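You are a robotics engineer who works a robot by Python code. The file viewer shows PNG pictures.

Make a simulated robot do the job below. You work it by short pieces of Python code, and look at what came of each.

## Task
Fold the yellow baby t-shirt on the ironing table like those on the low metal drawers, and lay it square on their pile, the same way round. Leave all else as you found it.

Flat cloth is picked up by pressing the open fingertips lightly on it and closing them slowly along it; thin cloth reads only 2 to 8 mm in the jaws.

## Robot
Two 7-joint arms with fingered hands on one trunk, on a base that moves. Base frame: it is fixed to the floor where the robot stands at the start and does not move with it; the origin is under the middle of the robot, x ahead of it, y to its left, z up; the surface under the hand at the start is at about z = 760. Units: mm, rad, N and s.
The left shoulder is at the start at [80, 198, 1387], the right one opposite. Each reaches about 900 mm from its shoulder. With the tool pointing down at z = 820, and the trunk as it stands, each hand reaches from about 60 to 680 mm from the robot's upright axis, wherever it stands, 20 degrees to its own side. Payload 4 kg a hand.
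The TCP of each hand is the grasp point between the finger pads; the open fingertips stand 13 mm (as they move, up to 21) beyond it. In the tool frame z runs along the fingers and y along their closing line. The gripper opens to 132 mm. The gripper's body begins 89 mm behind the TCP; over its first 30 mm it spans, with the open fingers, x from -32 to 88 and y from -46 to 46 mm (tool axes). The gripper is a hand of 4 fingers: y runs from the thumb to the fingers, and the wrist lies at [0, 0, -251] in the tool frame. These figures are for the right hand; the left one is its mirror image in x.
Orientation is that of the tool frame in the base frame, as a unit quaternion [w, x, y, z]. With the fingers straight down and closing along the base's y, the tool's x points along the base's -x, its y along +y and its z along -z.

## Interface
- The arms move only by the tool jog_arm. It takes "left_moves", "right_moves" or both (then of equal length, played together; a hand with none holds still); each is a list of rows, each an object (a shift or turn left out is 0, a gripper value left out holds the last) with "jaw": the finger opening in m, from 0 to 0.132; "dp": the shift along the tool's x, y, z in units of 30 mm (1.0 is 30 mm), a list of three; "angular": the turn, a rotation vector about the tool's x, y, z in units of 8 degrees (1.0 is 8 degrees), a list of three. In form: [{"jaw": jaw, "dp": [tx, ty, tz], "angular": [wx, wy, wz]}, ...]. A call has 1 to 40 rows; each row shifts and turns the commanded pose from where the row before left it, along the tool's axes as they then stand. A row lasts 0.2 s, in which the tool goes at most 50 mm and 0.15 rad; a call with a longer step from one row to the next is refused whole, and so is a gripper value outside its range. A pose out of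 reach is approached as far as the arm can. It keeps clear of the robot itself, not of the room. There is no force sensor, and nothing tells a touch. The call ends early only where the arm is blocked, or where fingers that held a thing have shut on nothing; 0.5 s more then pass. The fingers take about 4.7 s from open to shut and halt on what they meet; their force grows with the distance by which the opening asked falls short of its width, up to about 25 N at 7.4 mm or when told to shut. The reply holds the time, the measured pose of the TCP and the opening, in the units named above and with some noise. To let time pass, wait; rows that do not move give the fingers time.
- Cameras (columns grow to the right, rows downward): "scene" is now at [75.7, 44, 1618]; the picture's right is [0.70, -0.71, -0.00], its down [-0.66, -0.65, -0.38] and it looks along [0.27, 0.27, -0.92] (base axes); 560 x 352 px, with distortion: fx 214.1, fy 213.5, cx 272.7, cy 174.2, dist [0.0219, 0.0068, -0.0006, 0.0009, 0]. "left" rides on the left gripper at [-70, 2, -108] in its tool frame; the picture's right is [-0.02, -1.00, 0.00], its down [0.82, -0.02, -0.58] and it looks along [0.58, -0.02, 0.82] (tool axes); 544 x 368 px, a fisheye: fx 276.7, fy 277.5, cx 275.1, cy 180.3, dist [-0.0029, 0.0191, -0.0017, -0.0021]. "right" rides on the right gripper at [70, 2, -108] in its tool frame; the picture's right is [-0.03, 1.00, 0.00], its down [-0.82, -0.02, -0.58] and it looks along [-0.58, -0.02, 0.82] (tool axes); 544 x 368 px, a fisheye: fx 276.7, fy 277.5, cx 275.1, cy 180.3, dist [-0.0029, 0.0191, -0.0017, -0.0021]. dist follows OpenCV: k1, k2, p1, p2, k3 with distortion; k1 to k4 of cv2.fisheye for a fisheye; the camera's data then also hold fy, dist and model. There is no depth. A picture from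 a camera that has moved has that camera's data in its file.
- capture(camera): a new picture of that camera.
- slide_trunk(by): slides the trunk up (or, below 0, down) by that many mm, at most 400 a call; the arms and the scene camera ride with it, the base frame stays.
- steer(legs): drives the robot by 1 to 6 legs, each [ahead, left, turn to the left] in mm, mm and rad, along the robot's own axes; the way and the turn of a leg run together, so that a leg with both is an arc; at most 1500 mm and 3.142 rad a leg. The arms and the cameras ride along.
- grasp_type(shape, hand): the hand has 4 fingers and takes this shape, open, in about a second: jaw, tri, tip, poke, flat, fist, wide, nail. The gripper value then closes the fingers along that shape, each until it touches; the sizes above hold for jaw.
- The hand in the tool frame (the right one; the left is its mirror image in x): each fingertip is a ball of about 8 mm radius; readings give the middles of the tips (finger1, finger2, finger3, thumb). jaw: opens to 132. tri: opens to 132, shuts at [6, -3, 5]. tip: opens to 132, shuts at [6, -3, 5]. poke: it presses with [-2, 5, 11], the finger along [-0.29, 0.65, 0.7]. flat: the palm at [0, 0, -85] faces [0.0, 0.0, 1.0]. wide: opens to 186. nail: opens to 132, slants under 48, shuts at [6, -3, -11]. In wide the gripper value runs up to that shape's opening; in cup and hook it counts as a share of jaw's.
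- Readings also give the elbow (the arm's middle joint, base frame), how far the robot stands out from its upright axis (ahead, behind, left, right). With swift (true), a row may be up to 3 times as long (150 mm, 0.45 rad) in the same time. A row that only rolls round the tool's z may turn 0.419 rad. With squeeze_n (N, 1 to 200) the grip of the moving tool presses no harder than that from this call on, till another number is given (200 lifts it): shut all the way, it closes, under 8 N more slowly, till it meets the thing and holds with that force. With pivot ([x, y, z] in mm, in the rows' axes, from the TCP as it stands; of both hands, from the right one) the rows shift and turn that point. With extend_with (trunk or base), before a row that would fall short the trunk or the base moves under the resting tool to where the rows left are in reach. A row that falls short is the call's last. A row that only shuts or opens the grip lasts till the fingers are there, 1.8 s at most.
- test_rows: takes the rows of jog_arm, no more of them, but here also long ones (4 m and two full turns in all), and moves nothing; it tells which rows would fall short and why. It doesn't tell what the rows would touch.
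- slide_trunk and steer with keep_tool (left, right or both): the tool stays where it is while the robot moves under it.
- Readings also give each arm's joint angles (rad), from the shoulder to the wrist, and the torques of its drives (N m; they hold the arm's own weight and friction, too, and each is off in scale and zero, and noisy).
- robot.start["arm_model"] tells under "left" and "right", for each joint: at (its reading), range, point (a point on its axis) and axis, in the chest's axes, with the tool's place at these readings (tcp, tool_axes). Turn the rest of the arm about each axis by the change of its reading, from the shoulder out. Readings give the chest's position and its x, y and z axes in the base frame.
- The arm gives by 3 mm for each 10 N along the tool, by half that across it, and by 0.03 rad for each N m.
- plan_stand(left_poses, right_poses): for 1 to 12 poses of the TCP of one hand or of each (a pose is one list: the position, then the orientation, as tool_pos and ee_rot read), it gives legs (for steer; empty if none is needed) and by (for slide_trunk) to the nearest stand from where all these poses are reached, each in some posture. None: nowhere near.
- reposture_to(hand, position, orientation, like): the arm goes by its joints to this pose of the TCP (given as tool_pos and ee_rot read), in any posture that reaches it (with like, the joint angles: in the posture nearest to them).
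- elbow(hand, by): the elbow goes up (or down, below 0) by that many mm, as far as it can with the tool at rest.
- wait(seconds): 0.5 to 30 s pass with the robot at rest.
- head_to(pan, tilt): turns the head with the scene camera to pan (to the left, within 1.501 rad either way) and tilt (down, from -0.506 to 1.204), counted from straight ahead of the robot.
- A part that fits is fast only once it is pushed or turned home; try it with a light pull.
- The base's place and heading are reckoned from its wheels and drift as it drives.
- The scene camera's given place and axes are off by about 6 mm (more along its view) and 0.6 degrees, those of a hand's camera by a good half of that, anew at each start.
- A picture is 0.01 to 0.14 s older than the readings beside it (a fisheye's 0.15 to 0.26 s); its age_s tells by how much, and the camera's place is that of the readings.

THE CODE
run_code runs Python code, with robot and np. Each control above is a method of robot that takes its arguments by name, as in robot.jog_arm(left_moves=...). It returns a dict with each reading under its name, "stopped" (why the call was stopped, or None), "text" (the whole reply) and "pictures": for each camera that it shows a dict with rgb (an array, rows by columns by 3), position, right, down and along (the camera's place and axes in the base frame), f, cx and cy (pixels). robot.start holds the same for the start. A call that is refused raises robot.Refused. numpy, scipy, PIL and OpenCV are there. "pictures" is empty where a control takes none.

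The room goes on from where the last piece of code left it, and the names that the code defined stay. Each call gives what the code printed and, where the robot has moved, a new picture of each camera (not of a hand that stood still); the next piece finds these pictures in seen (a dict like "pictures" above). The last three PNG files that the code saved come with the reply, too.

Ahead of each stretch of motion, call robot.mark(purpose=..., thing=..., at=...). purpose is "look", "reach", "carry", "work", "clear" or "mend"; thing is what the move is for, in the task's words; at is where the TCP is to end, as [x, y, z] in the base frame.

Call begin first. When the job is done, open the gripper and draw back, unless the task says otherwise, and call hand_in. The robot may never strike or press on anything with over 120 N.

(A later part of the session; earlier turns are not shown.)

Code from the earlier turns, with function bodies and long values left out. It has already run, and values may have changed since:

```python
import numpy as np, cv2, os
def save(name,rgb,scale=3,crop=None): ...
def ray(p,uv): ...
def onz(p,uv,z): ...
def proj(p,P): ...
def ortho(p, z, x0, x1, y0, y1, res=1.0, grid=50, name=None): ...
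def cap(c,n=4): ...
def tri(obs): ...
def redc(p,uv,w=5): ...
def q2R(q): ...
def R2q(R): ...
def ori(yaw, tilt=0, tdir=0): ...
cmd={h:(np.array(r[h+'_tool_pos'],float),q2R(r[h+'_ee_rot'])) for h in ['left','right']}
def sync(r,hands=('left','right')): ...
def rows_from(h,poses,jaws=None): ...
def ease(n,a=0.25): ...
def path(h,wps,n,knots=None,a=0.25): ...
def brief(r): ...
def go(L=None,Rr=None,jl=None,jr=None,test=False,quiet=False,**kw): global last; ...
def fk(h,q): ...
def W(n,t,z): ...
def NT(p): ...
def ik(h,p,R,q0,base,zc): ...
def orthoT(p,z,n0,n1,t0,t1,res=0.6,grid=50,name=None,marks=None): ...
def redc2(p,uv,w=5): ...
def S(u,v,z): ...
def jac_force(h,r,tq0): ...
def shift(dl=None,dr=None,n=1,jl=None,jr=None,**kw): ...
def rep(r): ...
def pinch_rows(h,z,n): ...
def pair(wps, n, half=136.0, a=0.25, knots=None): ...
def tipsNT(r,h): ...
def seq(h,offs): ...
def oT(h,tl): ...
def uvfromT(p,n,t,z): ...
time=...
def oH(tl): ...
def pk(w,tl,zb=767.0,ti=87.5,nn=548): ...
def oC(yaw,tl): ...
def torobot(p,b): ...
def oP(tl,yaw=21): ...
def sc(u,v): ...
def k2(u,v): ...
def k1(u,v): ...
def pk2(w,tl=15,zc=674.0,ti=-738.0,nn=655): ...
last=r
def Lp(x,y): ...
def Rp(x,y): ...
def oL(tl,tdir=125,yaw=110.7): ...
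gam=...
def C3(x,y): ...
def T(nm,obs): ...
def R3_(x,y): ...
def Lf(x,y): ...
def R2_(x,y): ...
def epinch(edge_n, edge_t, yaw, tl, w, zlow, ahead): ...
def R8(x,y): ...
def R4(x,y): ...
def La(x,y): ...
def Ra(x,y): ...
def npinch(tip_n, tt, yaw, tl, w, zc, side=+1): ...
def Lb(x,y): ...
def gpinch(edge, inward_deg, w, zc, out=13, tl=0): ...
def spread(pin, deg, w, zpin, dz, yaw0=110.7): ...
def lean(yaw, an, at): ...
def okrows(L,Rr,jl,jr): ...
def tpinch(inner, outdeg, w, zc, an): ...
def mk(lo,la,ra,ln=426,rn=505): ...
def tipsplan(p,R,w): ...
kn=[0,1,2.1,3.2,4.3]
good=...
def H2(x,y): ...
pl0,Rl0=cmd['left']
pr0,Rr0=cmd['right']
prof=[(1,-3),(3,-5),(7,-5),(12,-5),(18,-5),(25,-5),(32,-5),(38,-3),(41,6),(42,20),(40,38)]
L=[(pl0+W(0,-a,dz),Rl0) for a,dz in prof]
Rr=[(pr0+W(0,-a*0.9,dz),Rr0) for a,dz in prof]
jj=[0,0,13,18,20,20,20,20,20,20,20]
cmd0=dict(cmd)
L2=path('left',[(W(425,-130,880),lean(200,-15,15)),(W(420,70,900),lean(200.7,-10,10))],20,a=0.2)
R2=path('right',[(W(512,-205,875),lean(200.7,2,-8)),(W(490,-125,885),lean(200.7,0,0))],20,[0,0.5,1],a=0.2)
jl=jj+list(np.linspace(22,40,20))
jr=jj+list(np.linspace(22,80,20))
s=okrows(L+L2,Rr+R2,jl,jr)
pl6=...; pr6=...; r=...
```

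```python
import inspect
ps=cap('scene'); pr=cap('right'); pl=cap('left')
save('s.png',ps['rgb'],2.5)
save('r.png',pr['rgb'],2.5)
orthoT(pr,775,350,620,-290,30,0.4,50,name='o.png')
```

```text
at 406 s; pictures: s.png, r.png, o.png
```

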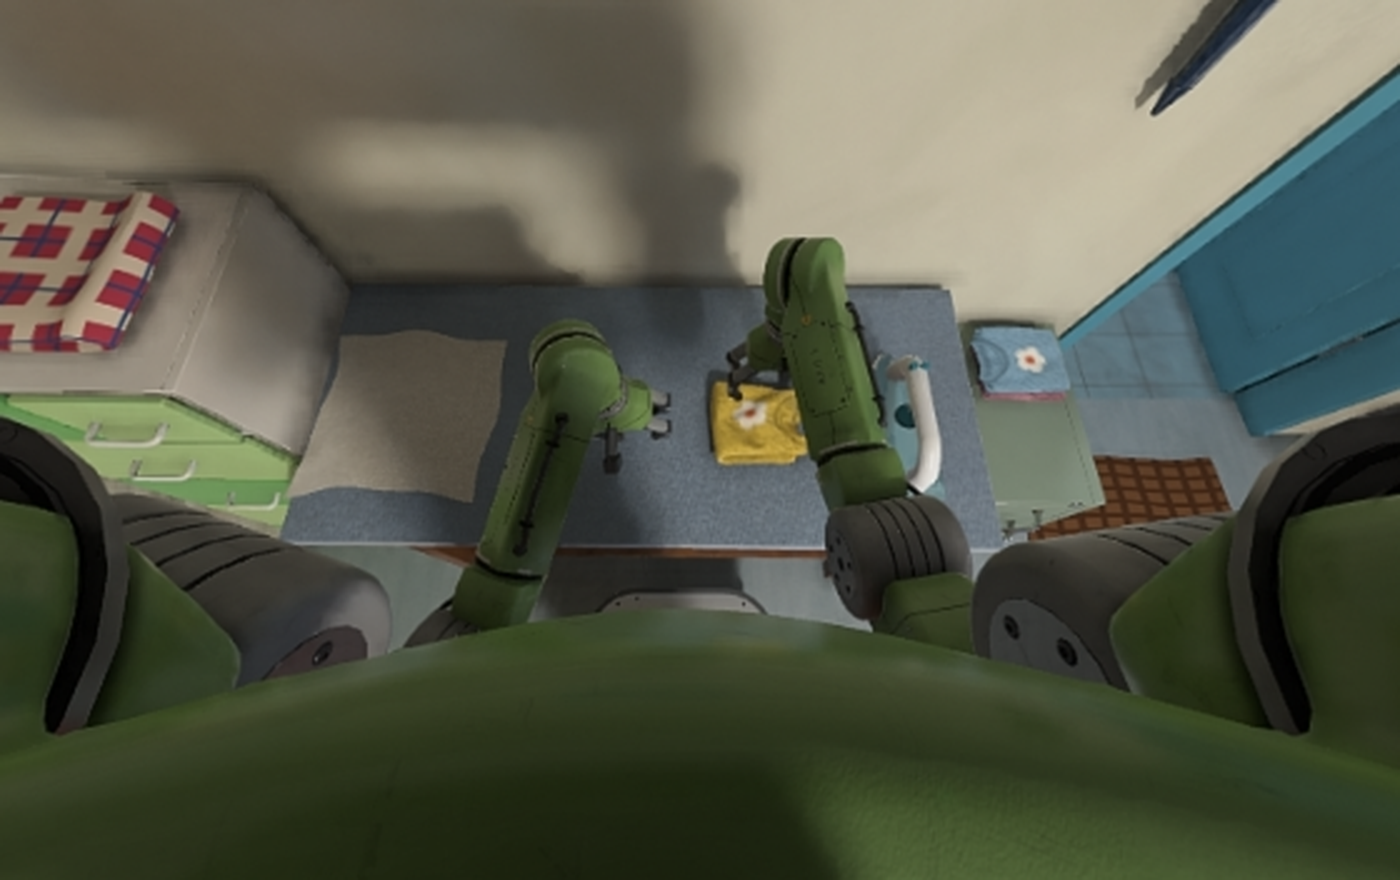

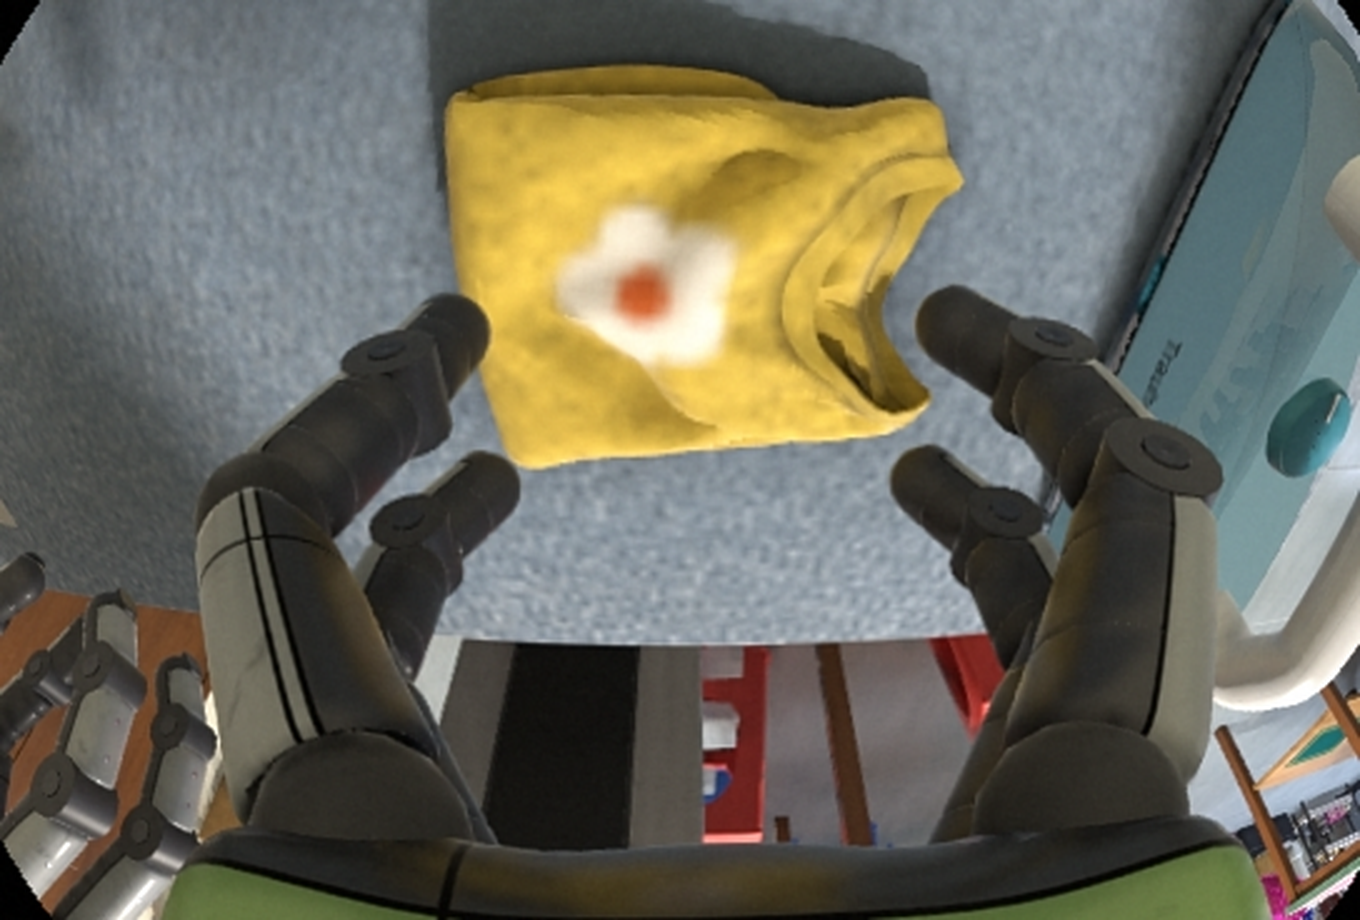

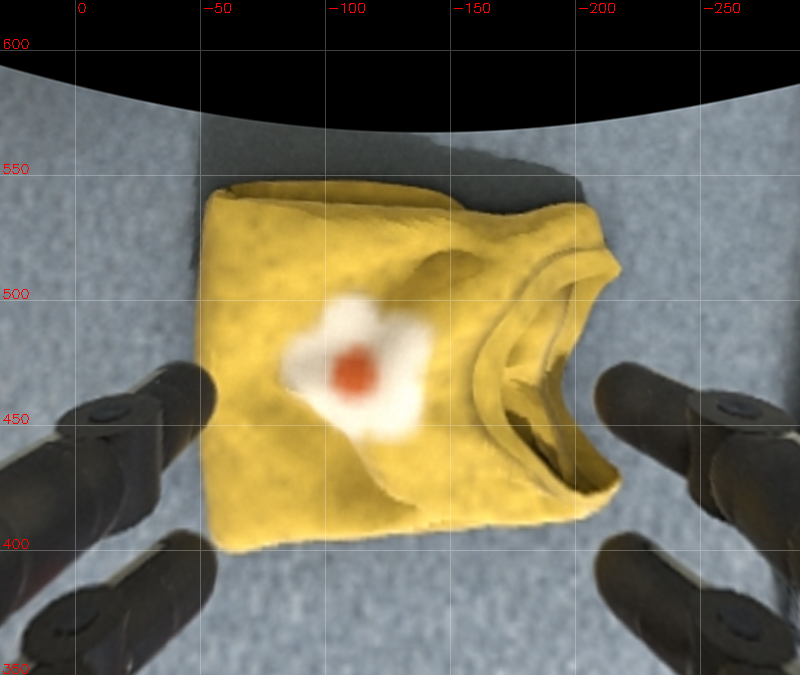

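```python
R0=ori(200.7)
tgt=W(474,-108,785)
robot.mark(purpose='reach',thing='folded yellow baby t-shirt',at=[float(x) for x in tgt])
P=path('right',[(W(476,-110,815),R0),(tgt,R0)],9,knots=[0,1,2])
J=list(np.linspace(79,70,5))+[70]*4
print(okrows(None,P,None,J))
brief(last)
r=go(None,P,None,J)
print(tipsNT(r,'right').round(1))
time.sleep(0.5)
pr=cap('right'); pl=cap('left')
save('r.png',pr['rgb'],2.5); save('l.png',pl['rgb'],2.5)
```

```text
OK
t 406.2 stopped None base [17.7, 18.6, 0.357] chest [20.8, 19.9, 1385.5]
left [366.1, 217.4, 899.3] err [-2.   3.5 -0.7] rot err [ 0.005 -0.005  0.   ] w 39.2 q [-0.326, -0.44, 0.56, 1.806, 0.817, -2.094, -0.503] tq [-0.85, 3.37, 7.96, 7.55, 0.2, 0.24, -0.2]
right [502.3, 55.5, 885.5] err [-0.3 -0.8  0.5] rot err [-0.001  0.004  0.001] w 79.5 q [-0.161, -0.403, 1.241, 0.827, 2.454, 2.049, -2.105] tq [-0.69, 7.66, 14.17, 3.74, 0.11, 0.16, 0.0]
t 408.5 stopped None base [17.7, 18.6, 0.357] chest [20.5, 19.9, 1385.5]
left [366.0, 217.5, 899.8] err [-2.1  3.6 -0.2] rot err [ 0.005 -0.005 -0.002] w 39.2 q [-0.326, -0.44, 0.562, 1.806, 0.819, -2.096, -0.501] tq [-0.56, 4.05, 8.08, 7.14, 0.26, 0.13, -0.23]
right [482.0, 66.0, 786.4] err [ 0.4 -0.5  1.4] rot err [-0.002 -0.002  0.003] w 69.2 q [-0.213, -0.309, 0.955, 0.796, 2.609, 1.731, -1.894] tq [-0.71, 5.67, 12.24, 3.19, 0.13, 0.27, 0.06]
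[[ 491.6 -151.   781.1]
 [ 456.1 -151.8  781.2]
 [ 455.4  -66.8  781.3]
 [ 491.7  -64.8  780.8]]
at 408 s; pictures: scene, right, r.png, l.png
```

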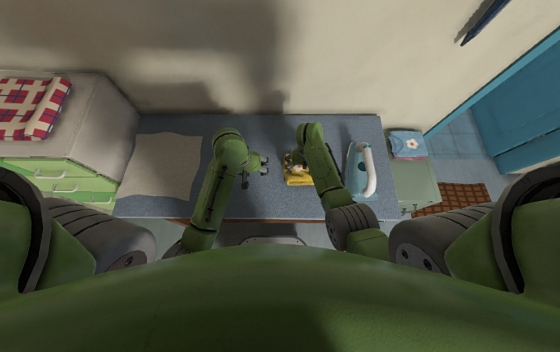

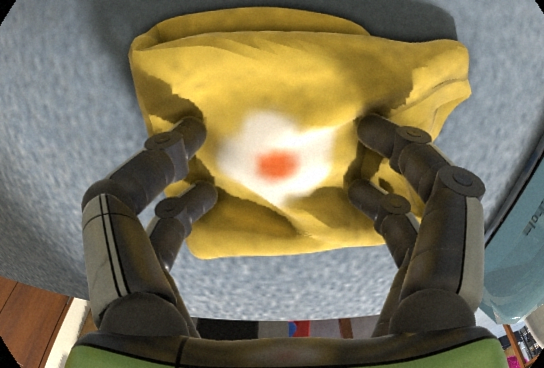

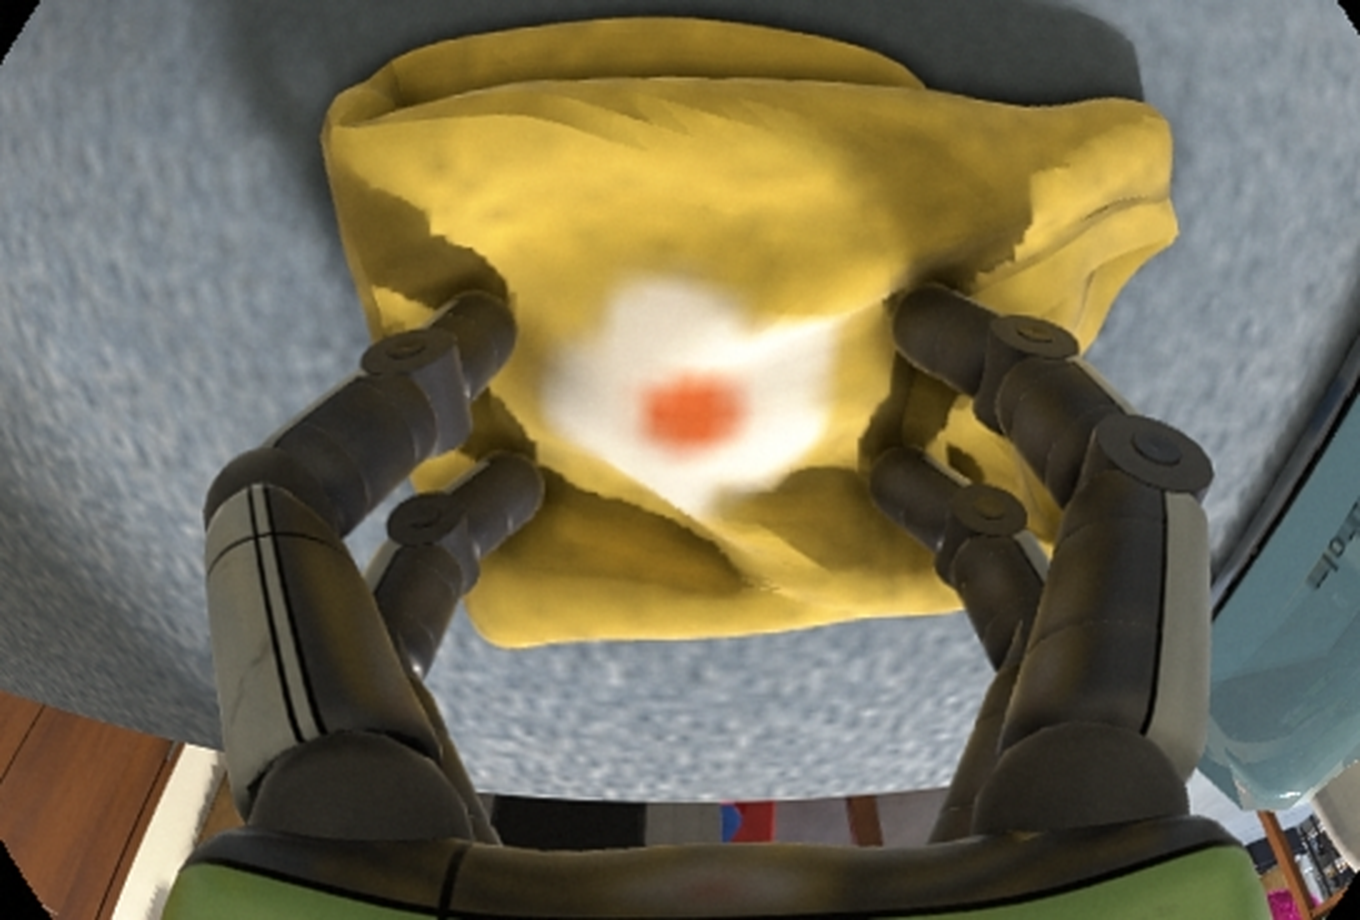

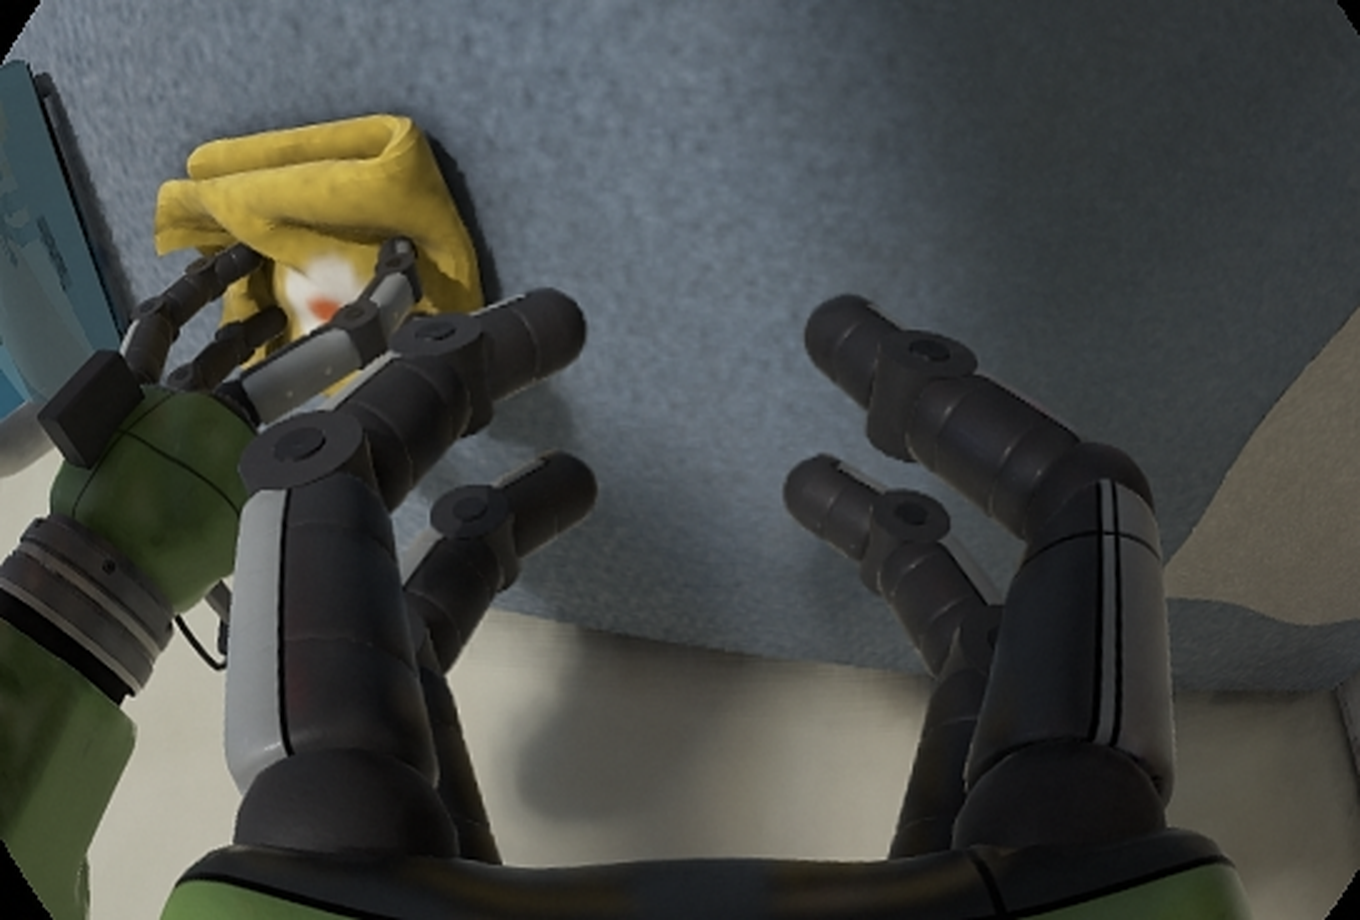

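```python
def spinpose(f,z=783.0):
    return (W(474,-108+58*f,z),ori(200.7-180*f))
robot.mark(purpose='work',thing='turn the folded yellow t-shirt the same way round as the pile',at=[float(x) for x in spinpose(1)[0]])
fs=ease(14,0.3)*(50/180)
P=[spinpose(f,783.0+(1 if i==0 else 0)) for i,f in enumerate(fs)]
go(None,P,None,None,test=True)
r=go(None,P,None,None)
print(tipsNT(r,'right').round(1))
time.sleep(0.5)
pr=cap('right'); pl=cap('left')
save('r.png',pr['rgb'],2.5); save('l.png',gam(pl['rgb'],0.8),4,crop=(0,0,300,220))
```

```text
right_moves 14 max step 1.6 max turn 0.085
every row is in reach
right fingertips at the last pose, as now bent (base frame): [[471.0, 35.0, 779.0], [439.0, 52.0, 778.0], [481.0, 127.0, 778.0], [513.0, 110.0, 779.0]]
t 411.7 stopped None base [17.7, 18.6, 0.357] chest [20.5, 19.9, 1385.5]
left [366.0, 217.5, 899.8] err [-2.1  3.6 -0.2] rot err [ 0.005 -0.005 -0.002] w 39.2 q [-0.326, -0.44, 0.562, 1.806, 0.819, -2.096, -0.501] tq [-0.57, 3.67, 8.11, 7.27, 0.27, 0.15, -0.23]
right [476.1, 81.1, 784.5] err [ 0.2 -0.5  1.5] rot err [-0.002 -0.001  0.006] w 69.6 q [-0.255, -0.258, 0.853, 0.869, 2.592, 1.765, -1.0] tq [-0.76, 6.44, 11.55, 2.6, 0.2, 0.23, 0.2]
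[[ 452.9 -133.1  779.2]
 [ 429.4 -106.5  779.2]
 [ 493.9  -51.1  779.4]
 [ 518.8  -77.5  779. ]]
at 412 s; pictures: scene, right, r.png, l.png
```

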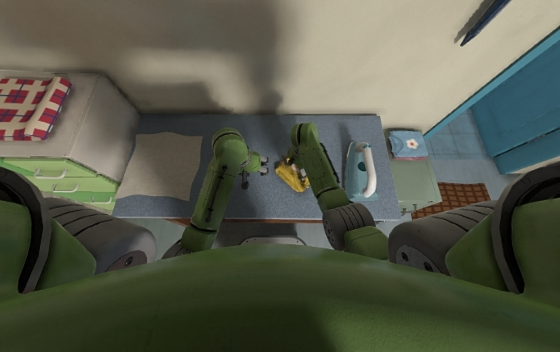

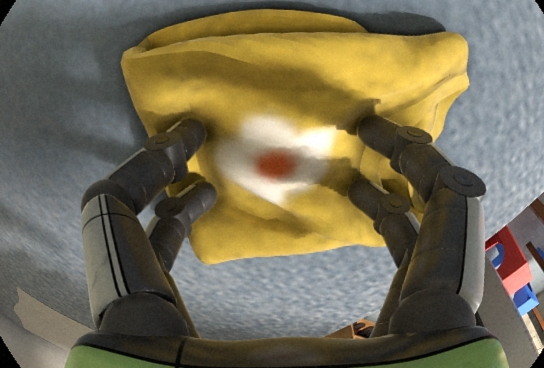

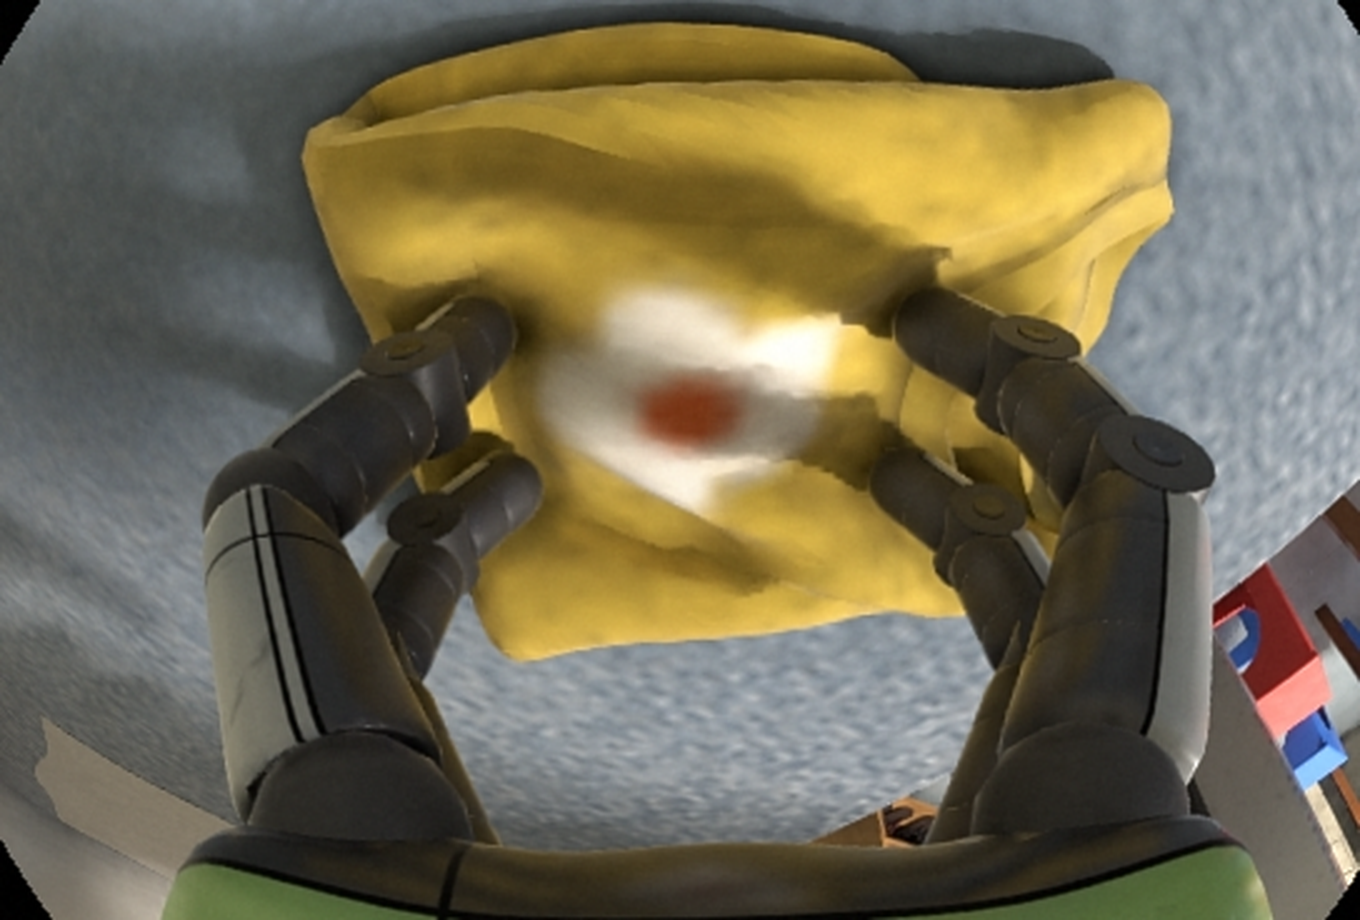

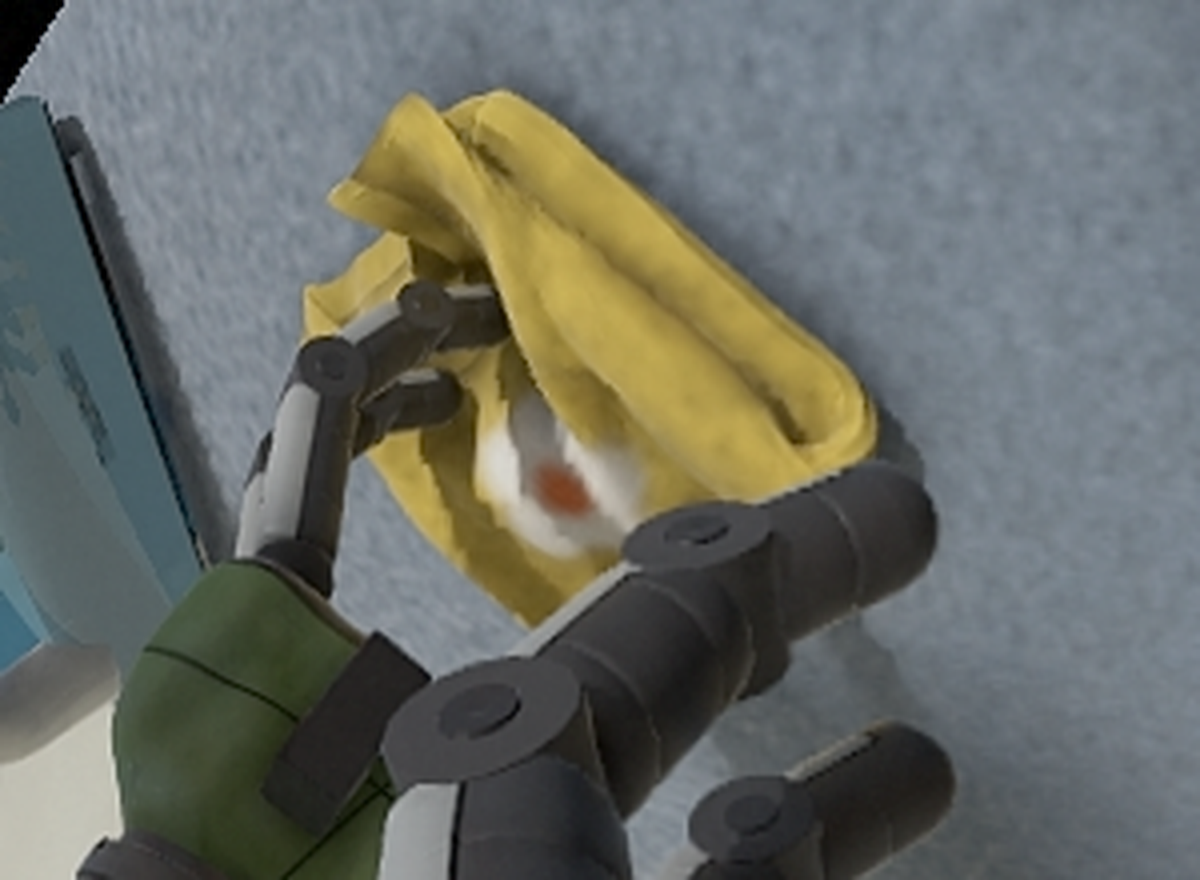

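```python
f0=50/180; f1=182/180
fs=f0+ease(30,0.2)*(f1-f0)
P=[spinpose(f,783.0) for f in fs]
go(None,P,None,None,test=True)
r=go(None,P,None,None)
print(tipsNT(r,'right').round(1))
time.sleep(0.5)
pr=cap('right'); pl=cap('left'); ps=cap('scene')
save('r.png',pr['rgb'],2.5); save('l.png',gam(pl['rgb'],0.8),4,crop=(0,0,340,240))
orthoT(pr,780,350,620,-200,120,0.4,50,name='o.png')
```

```text
right_moves 30 max step 1.7 max turn 0.093
every row is in reach
right fingertips at the last pose, as now bent (base frame): [[430.0, 155.0, 778.0], [464.0, 167.0, 778.0], [492.0, 86.0, 779.0], [458.0, 74.0, 778.0]]
t 418.0 stopped None base [17.7, 18.6, 0.357] chest [20.2, 19.7, 1387.9]
left [365.9, 217.5, 899.9] err [-2.2  3.6 -0.1] rot err [ 0.005 -0.005 -0.002] w 39.2 q [-0.326, -0.438, 0.555, 1.805, 0.813, -2.087, -0.508] tq [-0.54, 3.87, 8.0, 7.13, 0.25, 0.18, -0.25]
right [459.7, 120.6, 784.3] err [-1.1 -0.8  1.3] rot err [-0.004  0.001  0.007] w 69.9 q [-0.361, -0.12, 0.611, 1.021, 2.562, 1.833, 1.379] tq [-0.74, 7.23, 11.71, 3.33, 0.19, 0.13, 0.17]
[[456.5  -6.8 778.8]
 [492.1  -7.6 777.9]
 [490.2 -92.1 779.4]
 [453.8 -93.  779. ]]
at 419 s; pictures: scene, right, r.png, l.png, o.png
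```

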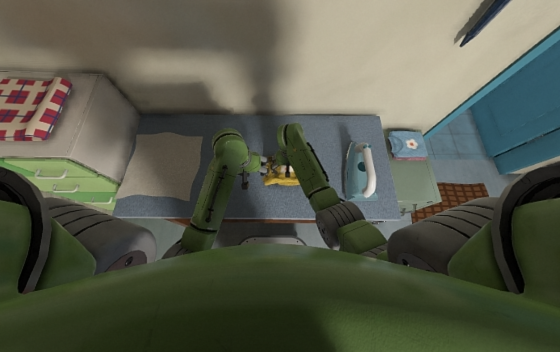

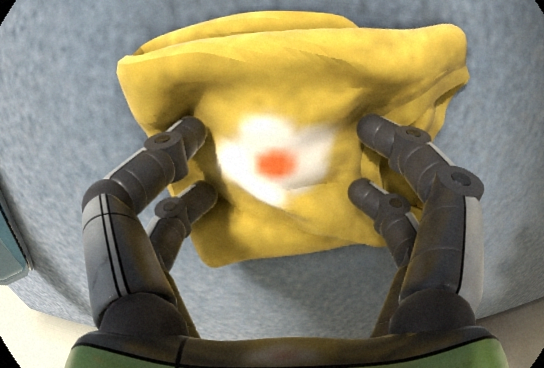

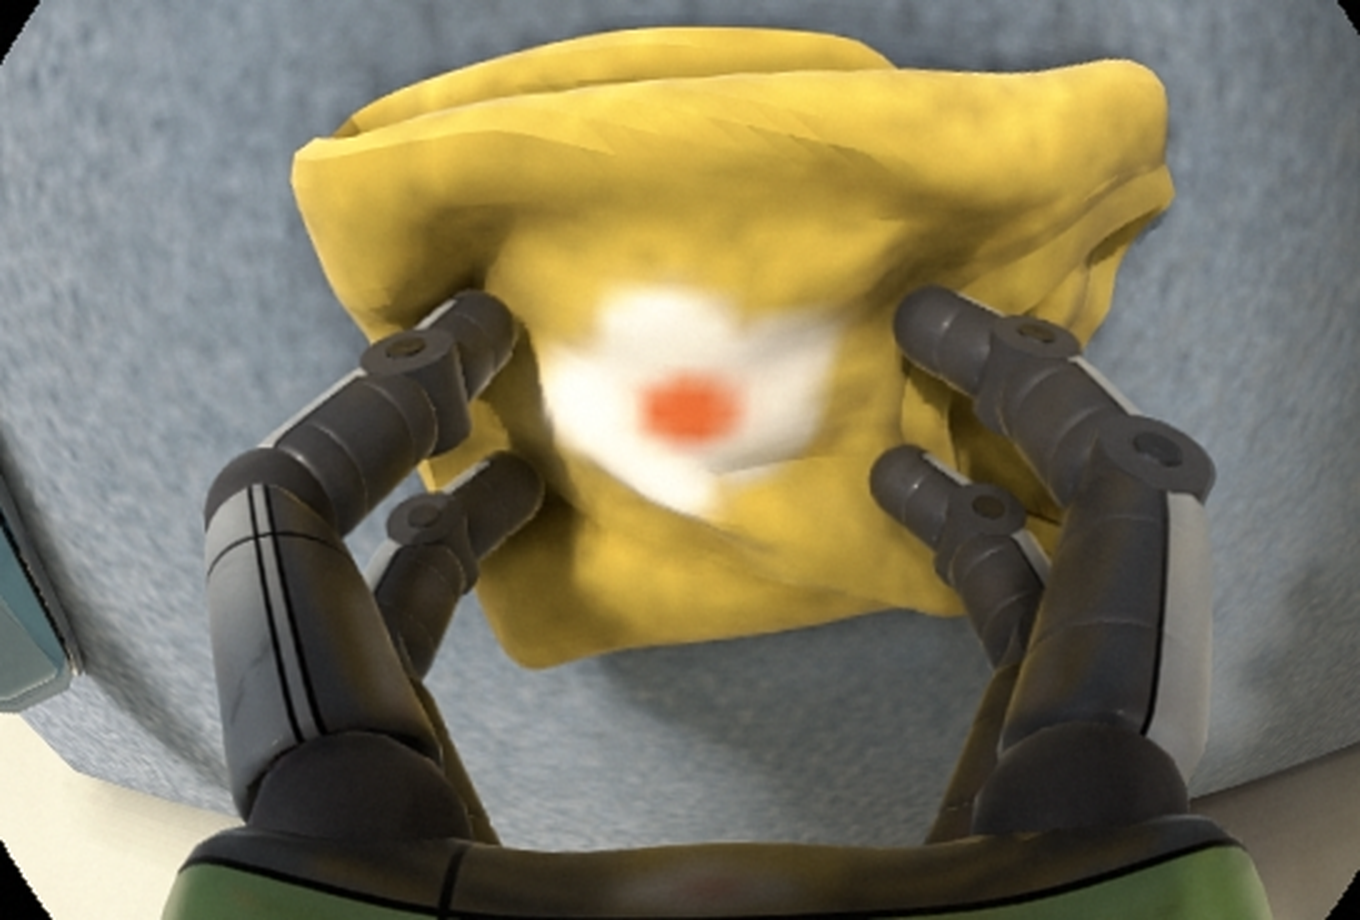

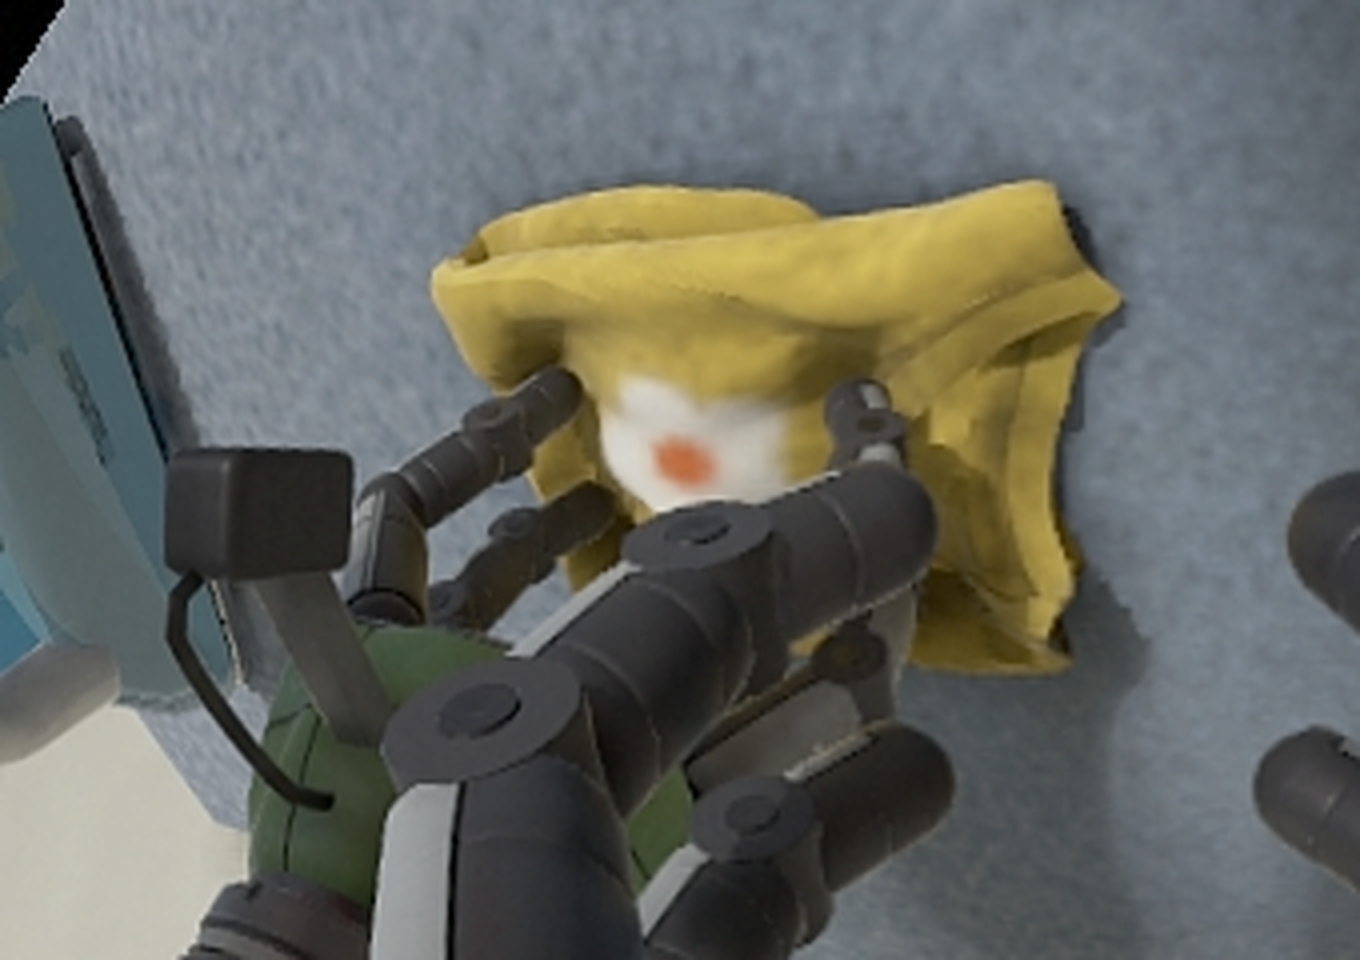

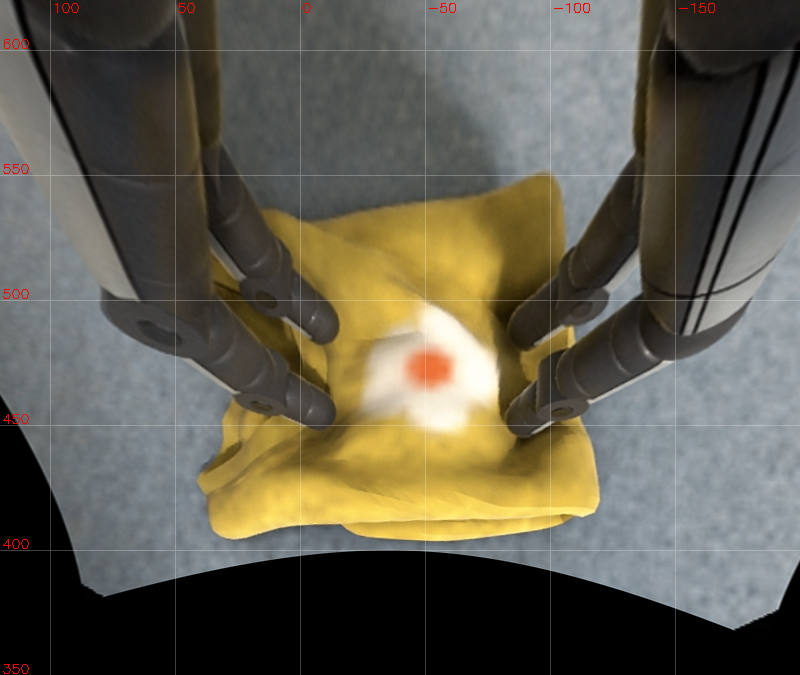

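```python
Rg=oP(12,20.7)
tgt=W(474,-125,865)
robot.mark(purpose='reach',thing='fold end of the folded yellow t-shirt',at=[float(x) for x in tgt])
P=path('right',[(W(474,-52,818),cmd['right'][1]),(tgt,Rg)],9,knots=[0,1,2.3])
J=[70]*9
go(None,P,None,J,test=True)
r=go(None,P,None,J)
time.sleep(0.6)
pr=cap('right'); pl=cap('left'); ps=cap('scene')
save('r.png',pr['rgb'],2.5); save('l.png',gam(pl['rgb'],0.8),4,crop=(0,0,340,240))
orthoT(pr,780,350,620,-200,120,0.4,50,name='o.png')
```

```text
right_moves 9 max step 25.7 max turn 0.053
every row is in reach
right fingertips at the last pose, as now bent (base frame): [[455.0, 84.0, 868.0], [489.0, 97.0, 869.0], [519.0, 18.0, 852.0], [485.0, 5.0, 852.0]]
t 421.3 stopped None base [17.7, 18.6, 0.357] chest [20.9, 19.7, 1387.8]
left [366.3, 217.4, 899.8] err [-1.8  3.5 -0.2] rot err [ 0.005 -0.005 -0.002] w 39.2 q [-0.326, -0.438, 0.555, 1.805, 0.813, -2.087, -0.508] tq [-0.78, 3.46, 8.14, 7.46, 0.24, 0.15, -0.2]
right [487.4, 49.9, 865.7] err [-0.2 -0.7  0.7] rot err [-0.003 -0.002  0.003] w 70.3 q [-0.03, -0.325, 0.843, 1.208, 2.62, 2.124, 0.894] tq [-0.84, 6.94, 13.29, 3.95, 0.12, 0.34, 0.1]
at 421 s; pictures: scene, right, r.png, l.png, o.png
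```

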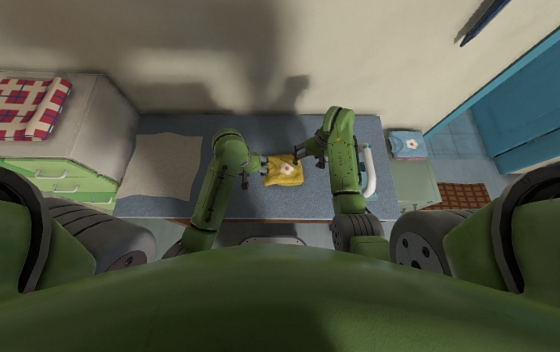

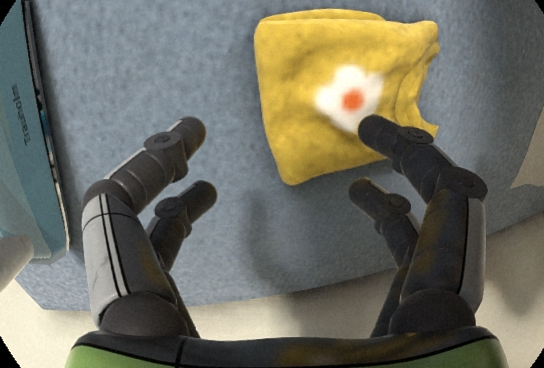

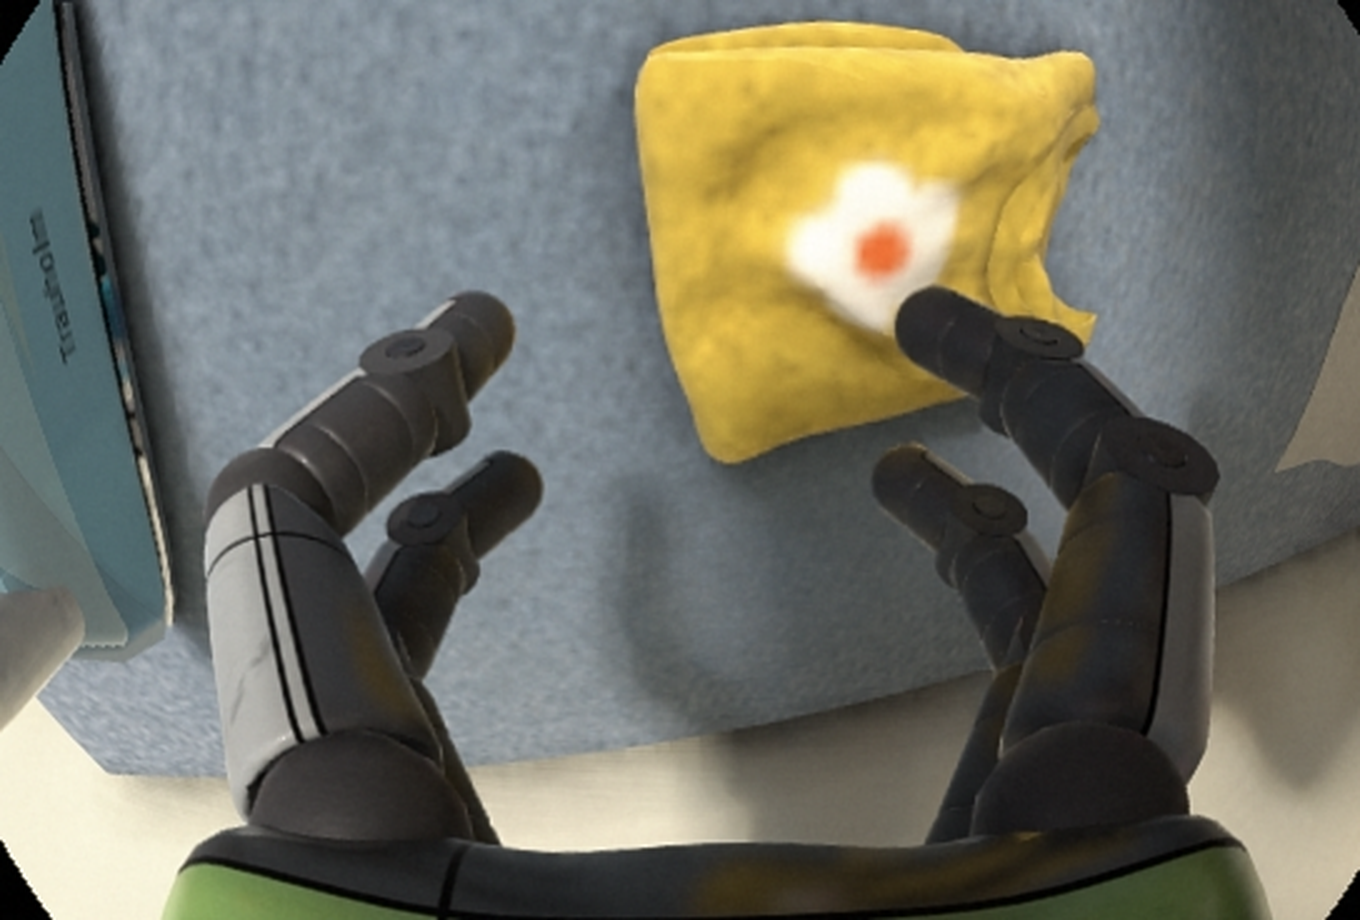

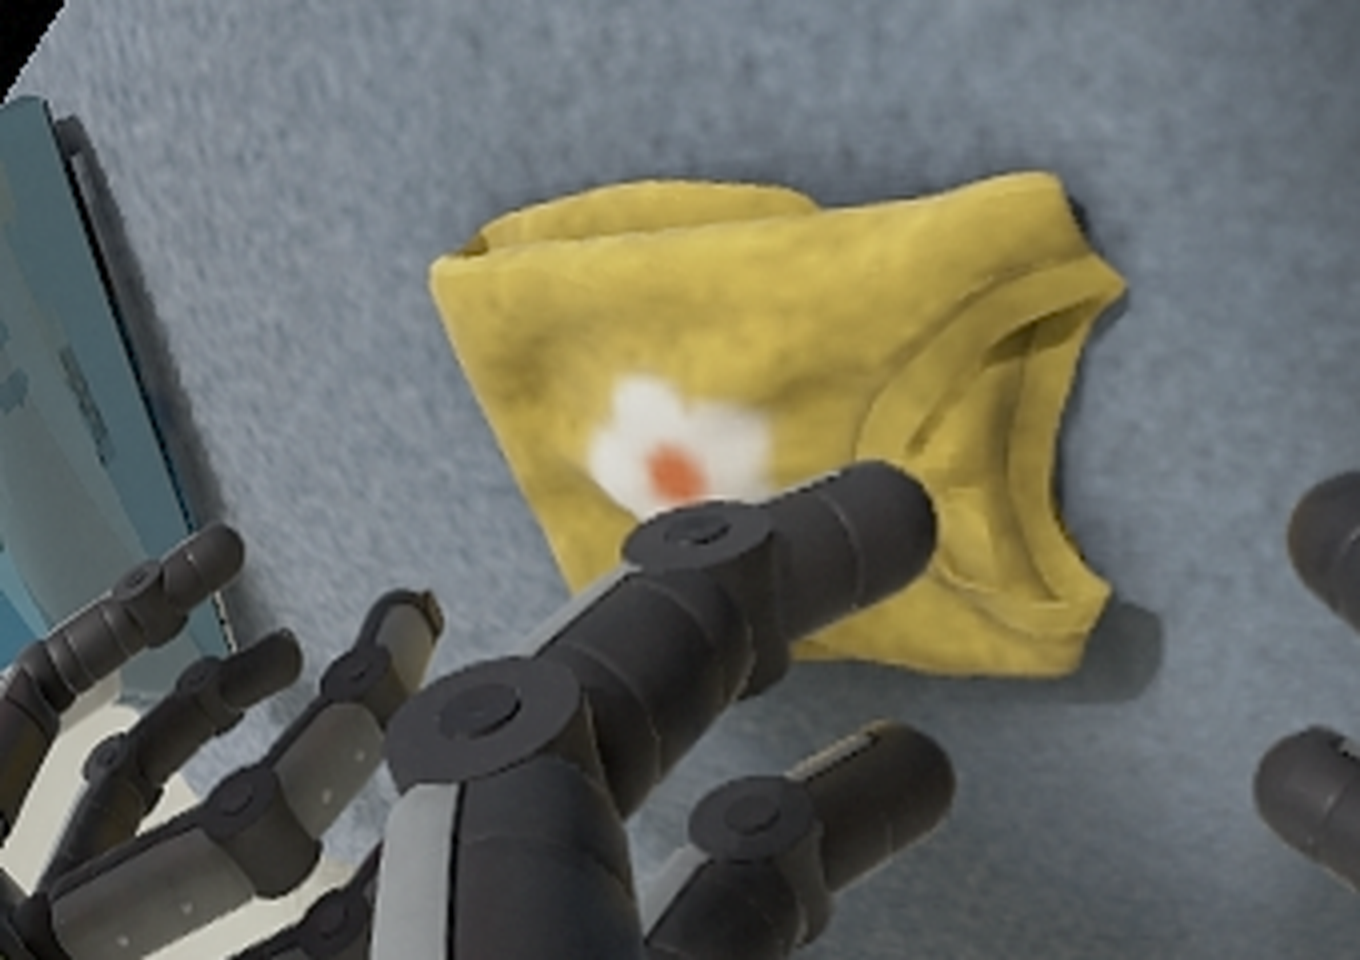

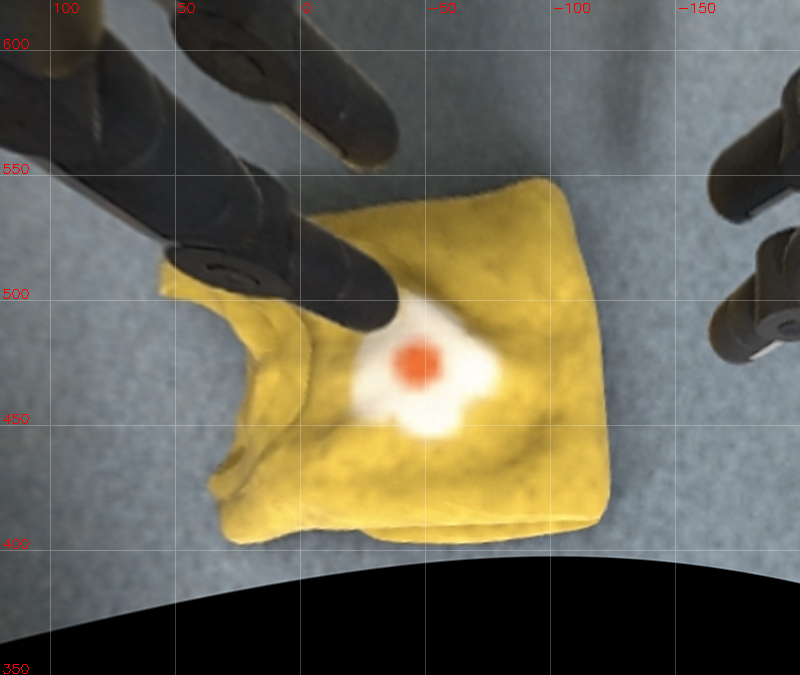

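```python
def r_(x,y): return (pr,(x/2.5-0.3,y/2.5-0.3))
def l_(x,y): return (pl,(x/4-0.375,y/4-0.375))
T('flower',[r_(882,250),l_(677,477)])
T('near fold corner',[r_(650,55),l_(436,265)])
T('near shoulder',[r_(1085,55),l_(1052,177)])
T('near collar tip',[r_(1097,125),l_(1126,287)])
T('far collar tip',[r_(1093,314),l_(1110,590)])
T('neck band centre',[r_(986,262),l_(857,440)])
T('back neck',[r_(1046,255),l_(1053,470)])
T('bottom edge vanish',[r_(962,50),l_(818,209)])
for nm,p in (('l',pl),('r',pr),('s',ps)): print(nm,NT(p['position']).round(0),p['position'][2].round(0))
orthoT(pl,775,350,620,-200,120,0.4,50,name='o.png')
orthoT(ps,780,350,620,-200,120,0.4,50,name='o2.png')
orthoT(ps,657,540,800,-850,-500,0.4,50,name='o3.png')
```

```text
flower [471. -52.] 791 [1.1, 1.1]
near fold corner [ 414. -119.] 782 [1.6, 1.6]
near shoulder [403.  39.] 767 [0.1, 0.1]
near collar tip [430.  54.] 762 [0.4, 0.4]
far collar tip [502.  55.] 780 [0.4, 0.4]
neck band centre [473.  -8.] 779 [6.1, 6.1]
back neck [482.  37.] 762 [1.2, 1.2]
bottom edge vanish [410. -15.] 767 [1.8, 1.8]
l [331.  88.] 992.0
r [ 404. -149.] 970.0
s [115.  11.] 1618.0
at 421 s; pictures: o.png, o2.png, o3.png
```

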